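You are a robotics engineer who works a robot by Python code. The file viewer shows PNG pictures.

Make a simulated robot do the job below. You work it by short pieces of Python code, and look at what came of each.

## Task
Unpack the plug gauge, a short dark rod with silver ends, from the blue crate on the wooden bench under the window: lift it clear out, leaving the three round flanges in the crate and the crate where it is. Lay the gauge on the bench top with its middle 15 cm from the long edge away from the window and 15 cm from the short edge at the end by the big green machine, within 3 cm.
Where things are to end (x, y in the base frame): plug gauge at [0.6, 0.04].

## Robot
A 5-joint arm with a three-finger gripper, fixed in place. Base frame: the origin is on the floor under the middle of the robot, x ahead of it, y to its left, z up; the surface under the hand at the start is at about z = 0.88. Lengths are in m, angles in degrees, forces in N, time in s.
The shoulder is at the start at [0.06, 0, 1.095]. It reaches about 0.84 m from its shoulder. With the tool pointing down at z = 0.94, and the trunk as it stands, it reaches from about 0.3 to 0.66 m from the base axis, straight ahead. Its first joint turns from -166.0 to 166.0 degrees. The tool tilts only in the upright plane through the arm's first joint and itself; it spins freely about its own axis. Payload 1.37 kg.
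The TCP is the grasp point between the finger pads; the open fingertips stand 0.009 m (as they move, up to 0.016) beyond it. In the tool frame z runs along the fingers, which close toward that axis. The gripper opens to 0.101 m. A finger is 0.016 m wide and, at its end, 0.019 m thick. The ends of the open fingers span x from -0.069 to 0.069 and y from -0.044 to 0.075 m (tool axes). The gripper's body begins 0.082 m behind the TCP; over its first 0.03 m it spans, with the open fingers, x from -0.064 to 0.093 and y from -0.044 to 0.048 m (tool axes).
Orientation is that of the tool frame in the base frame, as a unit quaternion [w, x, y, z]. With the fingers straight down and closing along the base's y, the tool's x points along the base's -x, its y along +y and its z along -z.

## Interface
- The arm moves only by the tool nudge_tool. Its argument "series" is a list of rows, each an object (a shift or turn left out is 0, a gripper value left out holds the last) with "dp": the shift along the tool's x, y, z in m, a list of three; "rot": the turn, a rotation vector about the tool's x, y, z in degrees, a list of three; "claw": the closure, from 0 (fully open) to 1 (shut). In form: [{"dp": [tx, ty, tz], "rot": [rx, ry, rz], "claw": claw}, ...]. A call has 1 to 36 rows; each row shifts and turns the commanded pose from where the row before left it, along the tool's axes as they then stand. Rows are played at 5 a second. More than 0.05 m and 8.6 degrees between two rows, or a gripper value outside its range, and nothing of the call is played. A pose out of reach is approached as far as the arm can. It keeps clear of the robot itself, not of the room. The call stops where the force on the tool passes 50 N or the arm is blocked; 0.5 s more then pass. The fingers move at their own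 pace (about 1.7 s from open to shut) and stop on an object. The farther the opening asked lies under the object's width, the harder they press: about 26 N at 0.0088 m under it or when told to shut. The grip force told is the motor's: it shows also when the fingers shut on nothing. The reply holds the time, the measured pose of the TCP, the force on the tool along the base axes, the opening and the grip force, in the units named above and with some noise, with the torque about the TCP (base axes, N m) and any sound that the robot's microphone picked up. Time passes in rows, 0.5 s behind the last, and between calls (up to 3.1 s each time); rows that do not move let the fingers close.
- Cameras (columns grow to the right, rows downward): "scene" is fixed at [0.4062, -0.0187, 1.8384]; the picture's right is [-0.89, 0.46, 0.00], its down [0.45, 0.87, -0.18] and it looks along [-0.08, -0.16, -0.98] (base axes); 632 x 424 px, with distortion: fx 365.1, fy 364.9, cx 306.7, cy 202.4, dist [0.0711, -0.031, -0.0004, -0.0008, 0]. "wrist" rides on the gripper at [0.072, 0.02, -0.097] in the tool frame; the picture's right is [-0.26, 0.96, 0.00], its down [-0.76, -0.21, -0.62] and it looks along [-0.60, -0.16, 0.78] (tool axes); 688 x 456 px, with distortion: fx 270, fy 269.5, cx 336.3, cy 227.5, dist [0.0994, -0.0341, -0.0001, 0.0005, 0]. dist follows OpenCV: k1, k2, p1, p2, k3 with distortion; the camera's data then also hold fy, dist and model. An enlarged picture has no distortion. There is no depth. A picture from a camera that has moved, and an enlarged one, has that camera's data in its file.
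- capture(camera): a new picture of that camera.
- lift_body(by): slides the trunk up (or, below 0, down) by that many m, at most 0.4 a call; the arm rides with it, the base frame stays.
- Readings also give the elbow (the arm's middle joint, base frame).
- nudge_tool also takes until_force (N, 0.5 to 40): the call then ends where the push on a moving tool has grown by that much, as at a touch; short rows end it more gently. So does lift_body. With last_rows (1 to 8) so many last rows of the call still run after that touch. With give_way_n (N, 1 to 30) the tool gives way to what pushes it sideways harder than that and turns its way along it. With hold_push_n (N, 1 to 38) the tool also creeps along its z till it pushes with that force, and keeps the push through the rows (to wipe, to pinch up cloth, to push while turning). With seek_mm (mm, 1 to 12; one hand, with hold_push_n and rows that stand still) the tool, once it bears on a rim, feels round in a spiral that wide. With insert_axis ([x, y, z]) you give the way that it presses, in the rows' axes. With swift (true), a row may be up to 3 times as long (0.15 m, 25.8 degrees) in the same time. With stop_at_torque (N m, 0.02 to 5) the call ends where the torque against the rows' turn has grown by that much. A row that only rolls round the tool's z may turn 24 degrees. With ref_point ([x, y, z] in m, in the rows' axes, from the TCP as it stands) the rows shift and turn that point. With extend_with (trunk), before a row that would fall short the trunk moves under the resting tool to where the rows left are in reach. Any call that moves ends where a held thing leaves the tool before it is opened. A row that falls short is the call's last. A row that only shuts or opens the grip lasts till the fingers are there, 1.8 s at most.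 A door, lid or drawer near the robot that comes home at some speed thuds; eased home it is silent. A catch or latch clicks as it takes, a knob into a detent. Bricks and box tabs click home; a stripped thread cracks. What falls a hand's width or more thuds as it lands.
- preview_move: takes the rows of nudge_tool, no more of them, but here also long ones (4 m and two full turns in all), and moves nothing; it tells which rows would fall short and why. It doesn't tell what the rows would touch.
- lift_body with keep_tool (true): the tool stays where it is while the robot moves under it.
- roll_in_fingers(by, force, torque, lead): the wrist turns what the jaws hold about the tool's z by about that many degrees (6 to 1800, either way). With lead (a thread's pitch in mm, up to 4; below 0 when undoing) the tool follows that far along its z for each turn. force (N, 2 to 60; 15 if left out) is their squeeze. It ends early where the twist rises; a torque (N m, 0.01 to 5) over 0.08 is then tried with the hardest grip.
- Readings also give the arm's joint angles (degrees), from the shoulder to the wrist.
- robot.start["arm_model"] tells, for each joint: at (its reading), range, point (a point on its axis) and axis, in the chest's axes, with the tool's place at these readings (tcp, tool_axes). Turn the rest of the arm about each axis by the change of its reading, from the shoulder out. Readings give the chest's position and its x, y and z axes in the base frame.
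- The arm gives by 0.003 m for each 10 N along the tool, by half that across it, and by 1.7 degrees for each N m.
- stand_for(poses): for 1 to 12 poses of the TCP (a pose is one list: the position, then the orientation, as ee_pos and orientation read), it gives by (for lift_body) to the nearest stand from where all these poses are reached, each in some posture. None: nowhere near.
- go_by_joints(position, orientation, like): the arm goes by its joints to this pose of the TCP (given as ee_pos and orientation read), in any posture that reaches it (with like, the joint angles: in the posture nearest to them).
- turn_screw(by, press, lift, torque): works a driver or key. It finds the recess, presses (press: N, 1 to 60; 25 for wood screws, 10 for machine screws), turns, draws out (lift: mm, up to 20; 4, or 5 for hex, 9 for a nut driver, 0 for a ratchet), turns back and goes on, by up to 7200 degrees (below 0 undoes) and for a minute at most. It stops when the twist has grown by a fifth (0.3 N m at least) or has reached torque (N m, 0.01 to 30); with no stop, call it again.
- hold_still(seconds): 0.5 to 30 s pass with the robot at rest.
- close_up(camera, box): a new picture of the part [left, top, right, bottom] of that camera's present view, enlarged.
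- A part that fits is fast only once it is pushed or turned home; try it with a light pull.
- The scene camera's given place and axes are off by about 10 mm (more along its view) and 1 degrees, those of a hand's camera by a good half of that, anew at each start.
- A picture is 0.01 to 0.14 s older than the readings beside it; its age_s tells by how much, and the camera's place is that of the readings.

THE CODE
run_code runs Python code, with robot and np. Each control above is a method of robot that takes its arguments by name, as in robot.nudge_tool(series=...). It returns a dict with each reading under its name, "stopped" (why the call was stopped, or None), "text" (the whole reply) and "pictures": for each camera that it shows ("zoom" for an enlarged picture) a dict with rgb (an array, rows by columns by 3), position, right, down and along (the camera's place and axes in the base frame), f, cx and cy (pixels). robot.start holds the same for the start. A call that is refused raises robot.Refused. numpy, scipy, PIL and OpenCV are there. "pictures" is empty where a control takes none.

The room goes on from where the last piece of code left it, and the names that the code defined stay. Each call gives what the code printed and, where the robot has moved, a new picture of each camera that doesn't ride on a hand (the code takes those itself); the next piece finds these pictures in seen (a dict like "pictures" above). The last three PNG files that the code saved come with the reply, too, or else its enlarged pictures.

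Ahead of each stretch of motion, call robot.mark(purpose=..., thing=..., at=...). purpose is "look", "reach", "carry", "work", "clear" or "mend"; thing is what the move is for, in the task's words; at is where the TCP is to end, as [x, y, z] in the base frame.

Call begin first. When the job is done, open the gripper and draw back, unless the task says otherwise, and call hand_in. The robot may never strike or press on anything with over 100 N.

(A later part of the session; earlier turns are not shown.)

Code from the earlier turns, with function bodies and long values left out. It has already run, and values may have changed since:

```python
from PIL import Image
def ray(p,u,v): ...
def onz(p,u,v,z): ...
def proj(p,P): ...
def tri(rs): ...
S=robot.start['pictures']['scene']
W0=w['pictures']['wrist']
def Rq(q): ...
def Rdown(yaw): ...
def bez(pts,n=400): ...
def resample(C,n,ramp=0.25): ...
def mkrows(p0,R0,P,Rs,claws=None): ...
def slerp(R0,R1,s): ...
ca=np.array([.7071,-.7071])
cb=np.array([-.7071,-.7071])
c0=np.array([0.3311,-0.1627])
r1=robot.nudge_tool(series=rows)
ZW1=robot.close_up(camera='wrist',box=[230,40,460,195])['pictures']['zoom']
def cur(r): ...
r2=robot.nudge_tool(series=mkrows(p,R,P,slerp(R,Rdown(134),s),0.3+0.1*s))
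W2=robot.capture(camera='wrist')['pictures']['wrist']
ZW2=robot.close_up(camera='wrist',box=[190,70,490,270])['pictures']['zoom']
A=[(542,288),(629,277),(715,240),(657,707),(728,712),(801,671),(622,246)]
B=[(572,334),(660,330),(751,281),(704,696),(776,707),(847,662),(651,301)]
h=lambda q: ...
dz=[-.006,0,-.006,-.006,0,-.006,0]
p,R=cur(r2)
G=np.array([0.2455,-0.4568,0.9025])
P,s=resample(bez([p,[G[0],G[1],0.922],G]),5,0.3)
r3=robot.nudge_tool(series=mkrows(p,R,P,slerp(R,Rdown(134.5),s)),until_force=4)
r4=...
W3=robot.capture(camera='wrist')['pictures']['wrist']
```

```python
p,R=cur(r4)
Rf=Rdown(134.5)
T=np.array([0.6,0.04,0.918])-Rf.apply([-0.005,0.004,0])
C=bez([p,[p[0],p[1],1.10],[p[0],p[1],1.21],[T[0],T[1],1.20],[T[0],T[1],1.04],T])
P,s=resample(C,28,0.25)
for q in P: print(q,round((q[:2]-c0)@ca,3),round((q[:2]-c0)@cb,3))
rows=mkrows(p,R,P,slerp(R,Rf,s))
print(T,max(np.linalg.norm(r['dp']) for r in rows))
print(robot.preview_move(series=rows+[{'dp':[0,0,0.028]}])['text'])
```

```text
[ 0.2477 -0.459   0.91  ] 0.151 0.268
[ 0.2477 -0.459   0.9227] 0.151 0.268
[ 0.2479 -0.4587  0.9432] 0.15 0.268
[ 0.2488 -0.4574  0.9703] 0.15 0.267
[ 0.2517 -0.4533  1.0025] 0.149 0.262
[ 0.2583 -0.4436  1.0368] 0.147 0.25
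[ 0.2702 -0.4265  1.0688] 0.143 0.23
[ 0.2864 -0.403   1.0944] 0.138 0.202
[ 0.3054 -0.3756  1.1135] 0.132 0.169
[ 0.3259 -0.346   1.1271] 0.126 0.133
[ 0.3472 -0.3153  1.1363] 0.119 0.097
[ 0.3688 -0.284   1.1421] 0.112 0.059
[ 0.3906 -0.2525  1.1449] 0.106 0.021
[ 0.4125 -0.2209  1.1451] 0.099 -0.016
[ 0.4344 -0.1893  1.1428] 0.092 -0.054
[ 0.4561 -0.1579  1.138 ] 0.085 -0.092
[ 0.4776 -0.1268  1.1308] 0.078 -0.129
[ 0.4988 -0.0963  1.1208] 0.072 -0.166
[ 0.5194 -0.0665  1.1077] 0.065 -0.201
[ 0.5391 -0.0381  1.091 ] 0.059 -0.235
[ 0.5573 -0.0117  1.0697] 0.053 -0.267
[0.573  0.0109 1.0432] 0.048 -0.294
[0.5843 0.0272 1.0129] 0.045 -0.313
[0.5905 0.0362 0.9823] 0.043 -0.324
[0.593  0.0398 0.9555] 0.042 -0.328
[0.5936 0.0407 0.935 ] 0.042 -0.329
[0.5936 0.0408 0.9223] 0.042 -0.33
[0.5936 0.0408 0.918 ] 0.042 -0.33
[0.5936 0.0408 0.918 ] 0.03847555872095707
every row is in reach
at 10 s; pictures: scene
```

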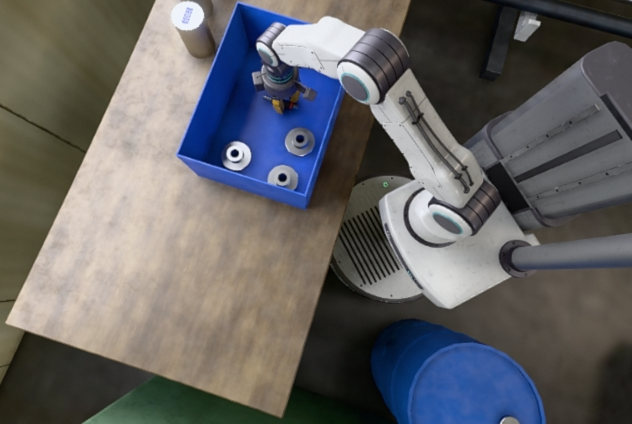

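```python
robot.mark(purpose='carry',thing='plug gauge',at=[float(T[0]),float(T[1]),0.90])
r5=robot.nudge_tool(series=rows)
print(r5['text'],r5['stopped'])
if r5['stopped'] is None and r5['grip_width']>0.015:
    r6=robot.nudge_tool(series=[{'dp':[0,0,d]} for d in [.004,.004,.003,.003,.002,.002,.002,.002,.002,.002]],until_force=3)
    print(r6['text'],r6['stopped'])
W4=robot.capture(camera='wrist')['pictures']['wrist']
Image.fromarray(W4['rgb']).resize((1376,912),Image.LANCZOS).save('w4.png')
```

```text
clock: 16.3
ee_pos: [0.5916, 0.0423, 0.9146]
orientation: [0.0, 0.386, 0.922, -0.001]
force: [-0.1, 0.5, -1.4]
torque: [0.05, 0.01, -0.02]
grip_width: 0.0214
finger_force: 28.1
joint angles: [-4.5, 53.9, 0.0, 69.6, 0.0, 56.6, 49.9]
elbow: [0.3536, 0.0239, 1.266]
joints allow a turn about the tool's z of: [120.0, -220.0]
trunk travel left (down, up): [-0.494, 0.096]
chest position: [0.0001, 0.0018, 1.0946]
chest axes: [[1.0, 0.0, -0.0005], [0.0, 1.0, -0.0008], [0.0005, 0.0008, 1.0]] None
clock: 18.0
ee_pos: [0.5921, 0.0432, 0.8994]
orientation: [0.0, 0.386, 0.922, -0.001]
force: [-0.4, -0.7, -0.5]
torque: [0.0, 0.01, -0.04]
grip_width: 0.0214
finger_force: 28.1
joint angles: [-4.6, 55.3, 0.0, 69.8, 0.0, 55.0, 50.0]
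elbow: [0.3587, 0.0236, 1.2583]
joints allow a turn about the tool's z of: [120.0, -220.0]
trunk travel left (down, up): [-0.494, 0.096]
chest position: [0.0002, 0.0018, 1.0946]
chest axes: [[1.0, 0.0, -0.0005], [0.0, 1.0, -0.0008], [0.0005, 0.0008, 1.0]]
stopped in row 6: the force on the tool changed by as much as was asked; the commanded pose now lies on the row's line, as far along as the tool got stopped in row 6: the force on the tool changed by as much as was asked; the commanded pose now lies on the row's line, as far along as the tool got
at 18 s; pictures: scene, w4.png
```

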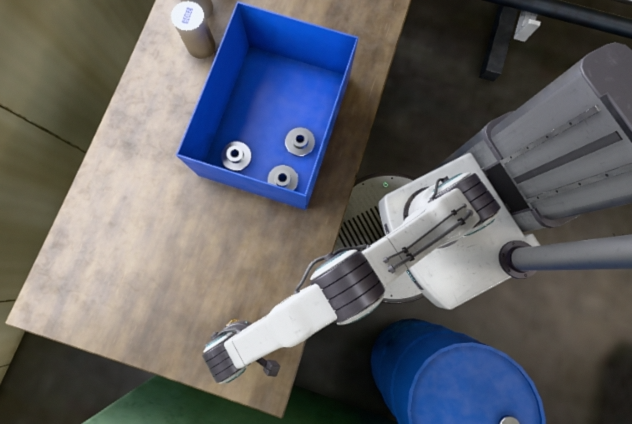

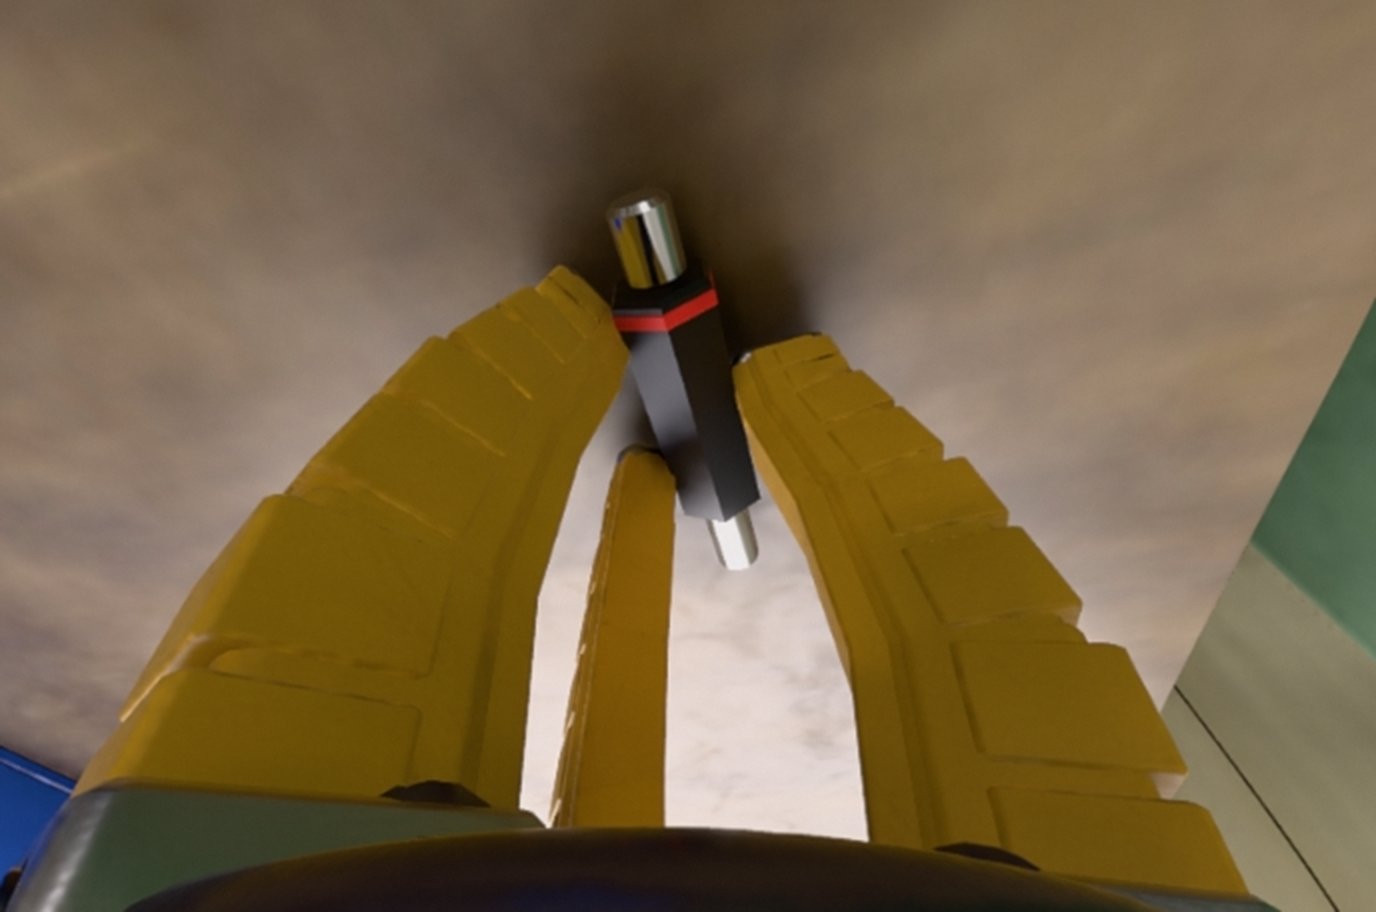

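```python
p,R=cur(r6)
robot.mark(purpose='clear',thing='plug gauge',at=[float(p[0]),float(p[1]),float(p[2]+0.16)])
ser=[{'claw':0.72},{'claw':0.5}]+[{'dp':[0,0,-d],'claw':c} for d,c in zip([.008,.02,.032,.038,.032,.02,.01],[.4,.3,.2,.1,0,0,0])]
r7=robot.nudge_tool(series=ser)
print(r7['text'],r7['stopped'])
W5=robot.capture(camera='wrist')['pictures']['wrist']
Image.fromarray(W5['rgb']).resize((1376,912),Image.LANCZOS).save('w5.png')
```

```text
clock: 21.3
ee_pos: [0.5923, 0.0446, 1.0604]
orientation: [0.0, 0.386, 0.922, 0.0]
force: [-0.8, 0.1, -0.4]
torque: [0.0, 0.01, 0.0]
grip_width: 0.0988
finger_force: 0.0
joint angles: [-4.7, 46.2, 0.0, 53.1, 0.0, 80.7, 50.1]
elbow: [0.3246, 0.0233, 1.3051]
joints allow a turn about the tool's z of: [120.0, -220.0]
trunk travel left (down, up): [-0.494, 0.096]
chest position: [-0.0, 0.0018, 1.0946]
chest axes: [[1.0, 0.0, -0.0004], [0.0, 1.0, -0.0008], [0.0004, 0.0008, 1.0]] None
at 21 s; pictures: scene, w5.png
```

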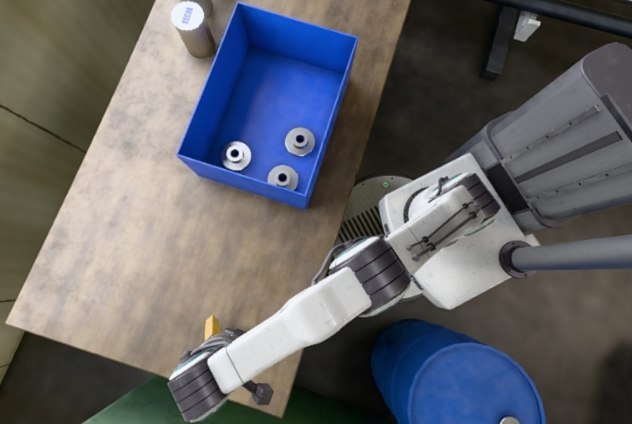

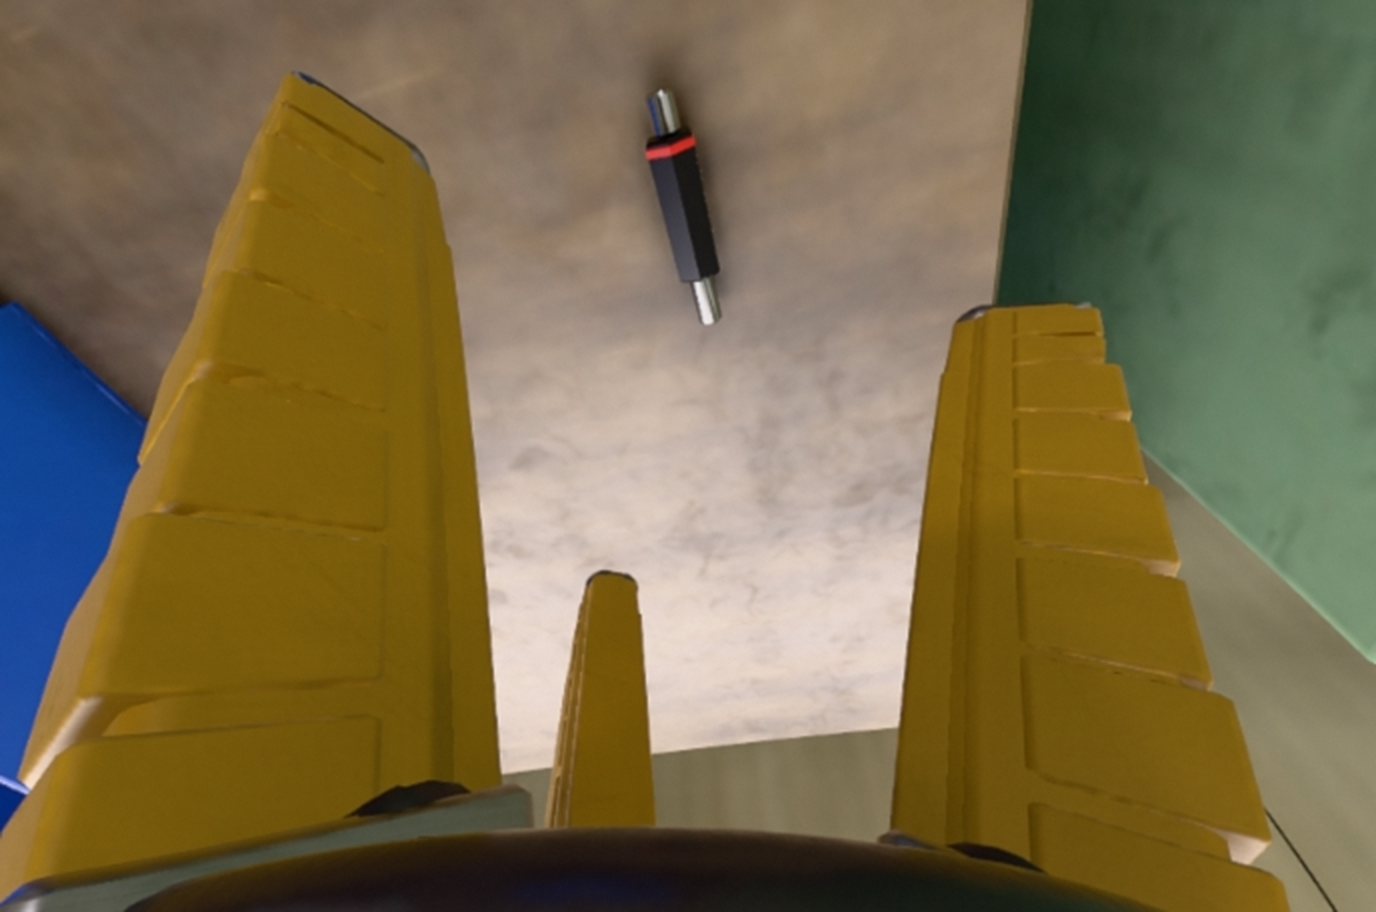

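```python
e=[onz(W5,*h(q),0.891) for q in [(661,91),(710,322)]];m=(e[0]+e[1])/2
print('middle',m,'length',np.linalg.norm(e[0]-e[1]))
def dl(a,b,m):
    d=(b-a)[:2];d/=np.linalg.norm(d);v=(m-a)[:2];return abs(d[0]*v[1]-d[1]*v[0])
print('short edge',dl(onz(W5,*h((1032,5)),.88),onz(W5,*h((997,295)),.88),m))
print('long edge (wrist)',dl(onz(W0,255,0,.88),onz(W0,478,157,.88),m),'(scene)',dl(onz(S,282,417,.88),onz(S,410,0,.88),m))
W6=robot.capture(camera='wrist');print(W6.get('clock'));W6=W6['pictures']['wrist']
def red(W):
    a=W['rgb'].astype(int);k=(a[...,0]>150)&(a[...,1]<70)&(a[...,2]<80);return np.argwhere(k).mean(0)
print(red(W5),red(W6))
S2=robot.capture(camera='scene')['pictures']['scene']
Image.fromarray(np.hstack([S['rgb'][:220,150:380],S2['rgb'][:220,150:380]])).resize((1380,660),Image.LANCZOS).save('cmp.png')
```

```text
middle [0.5976 0.0507 0.891 ] length 0.10044155647676185
short edge 0.14359380558815377
long edge (wrist) 0.1399197012763791 (scene) 0.13421659493313634
None
[ 72.8305 338.4407] [ 72.9016 338.5574]
at 21 s; pictures: cmp.png
```

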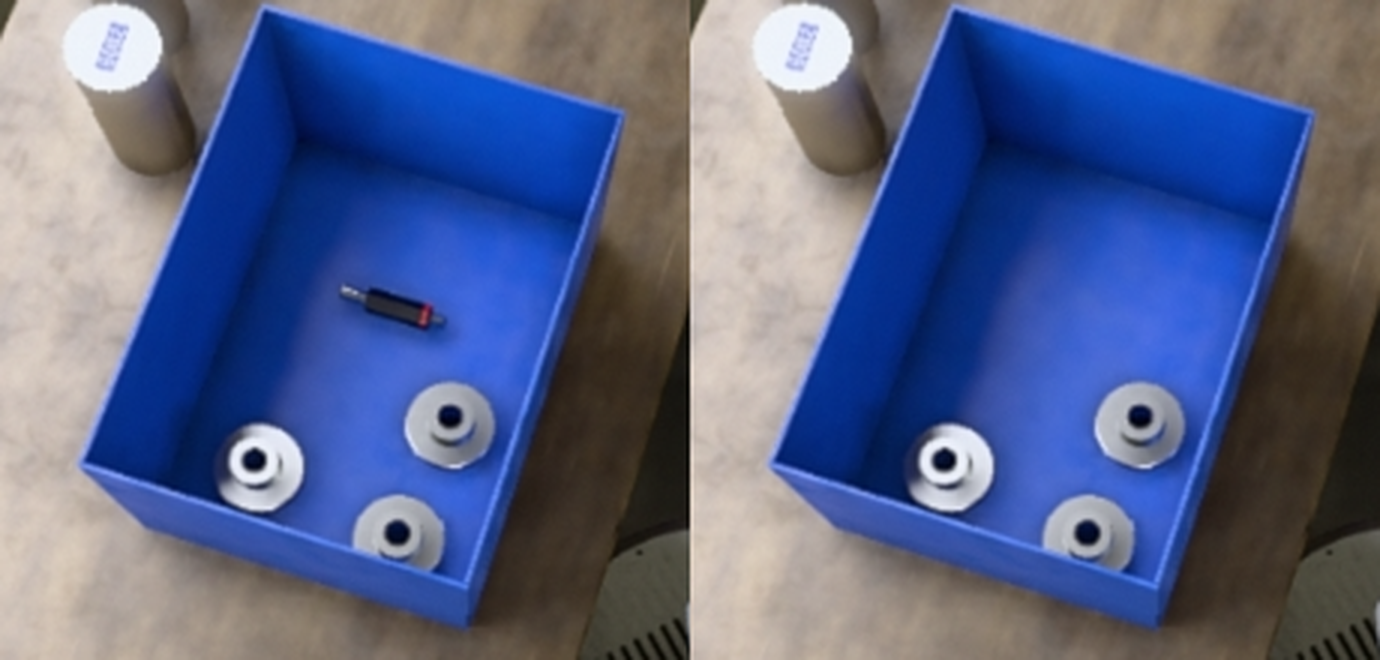

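Request:
hand_in()

```text
Handed in.
```

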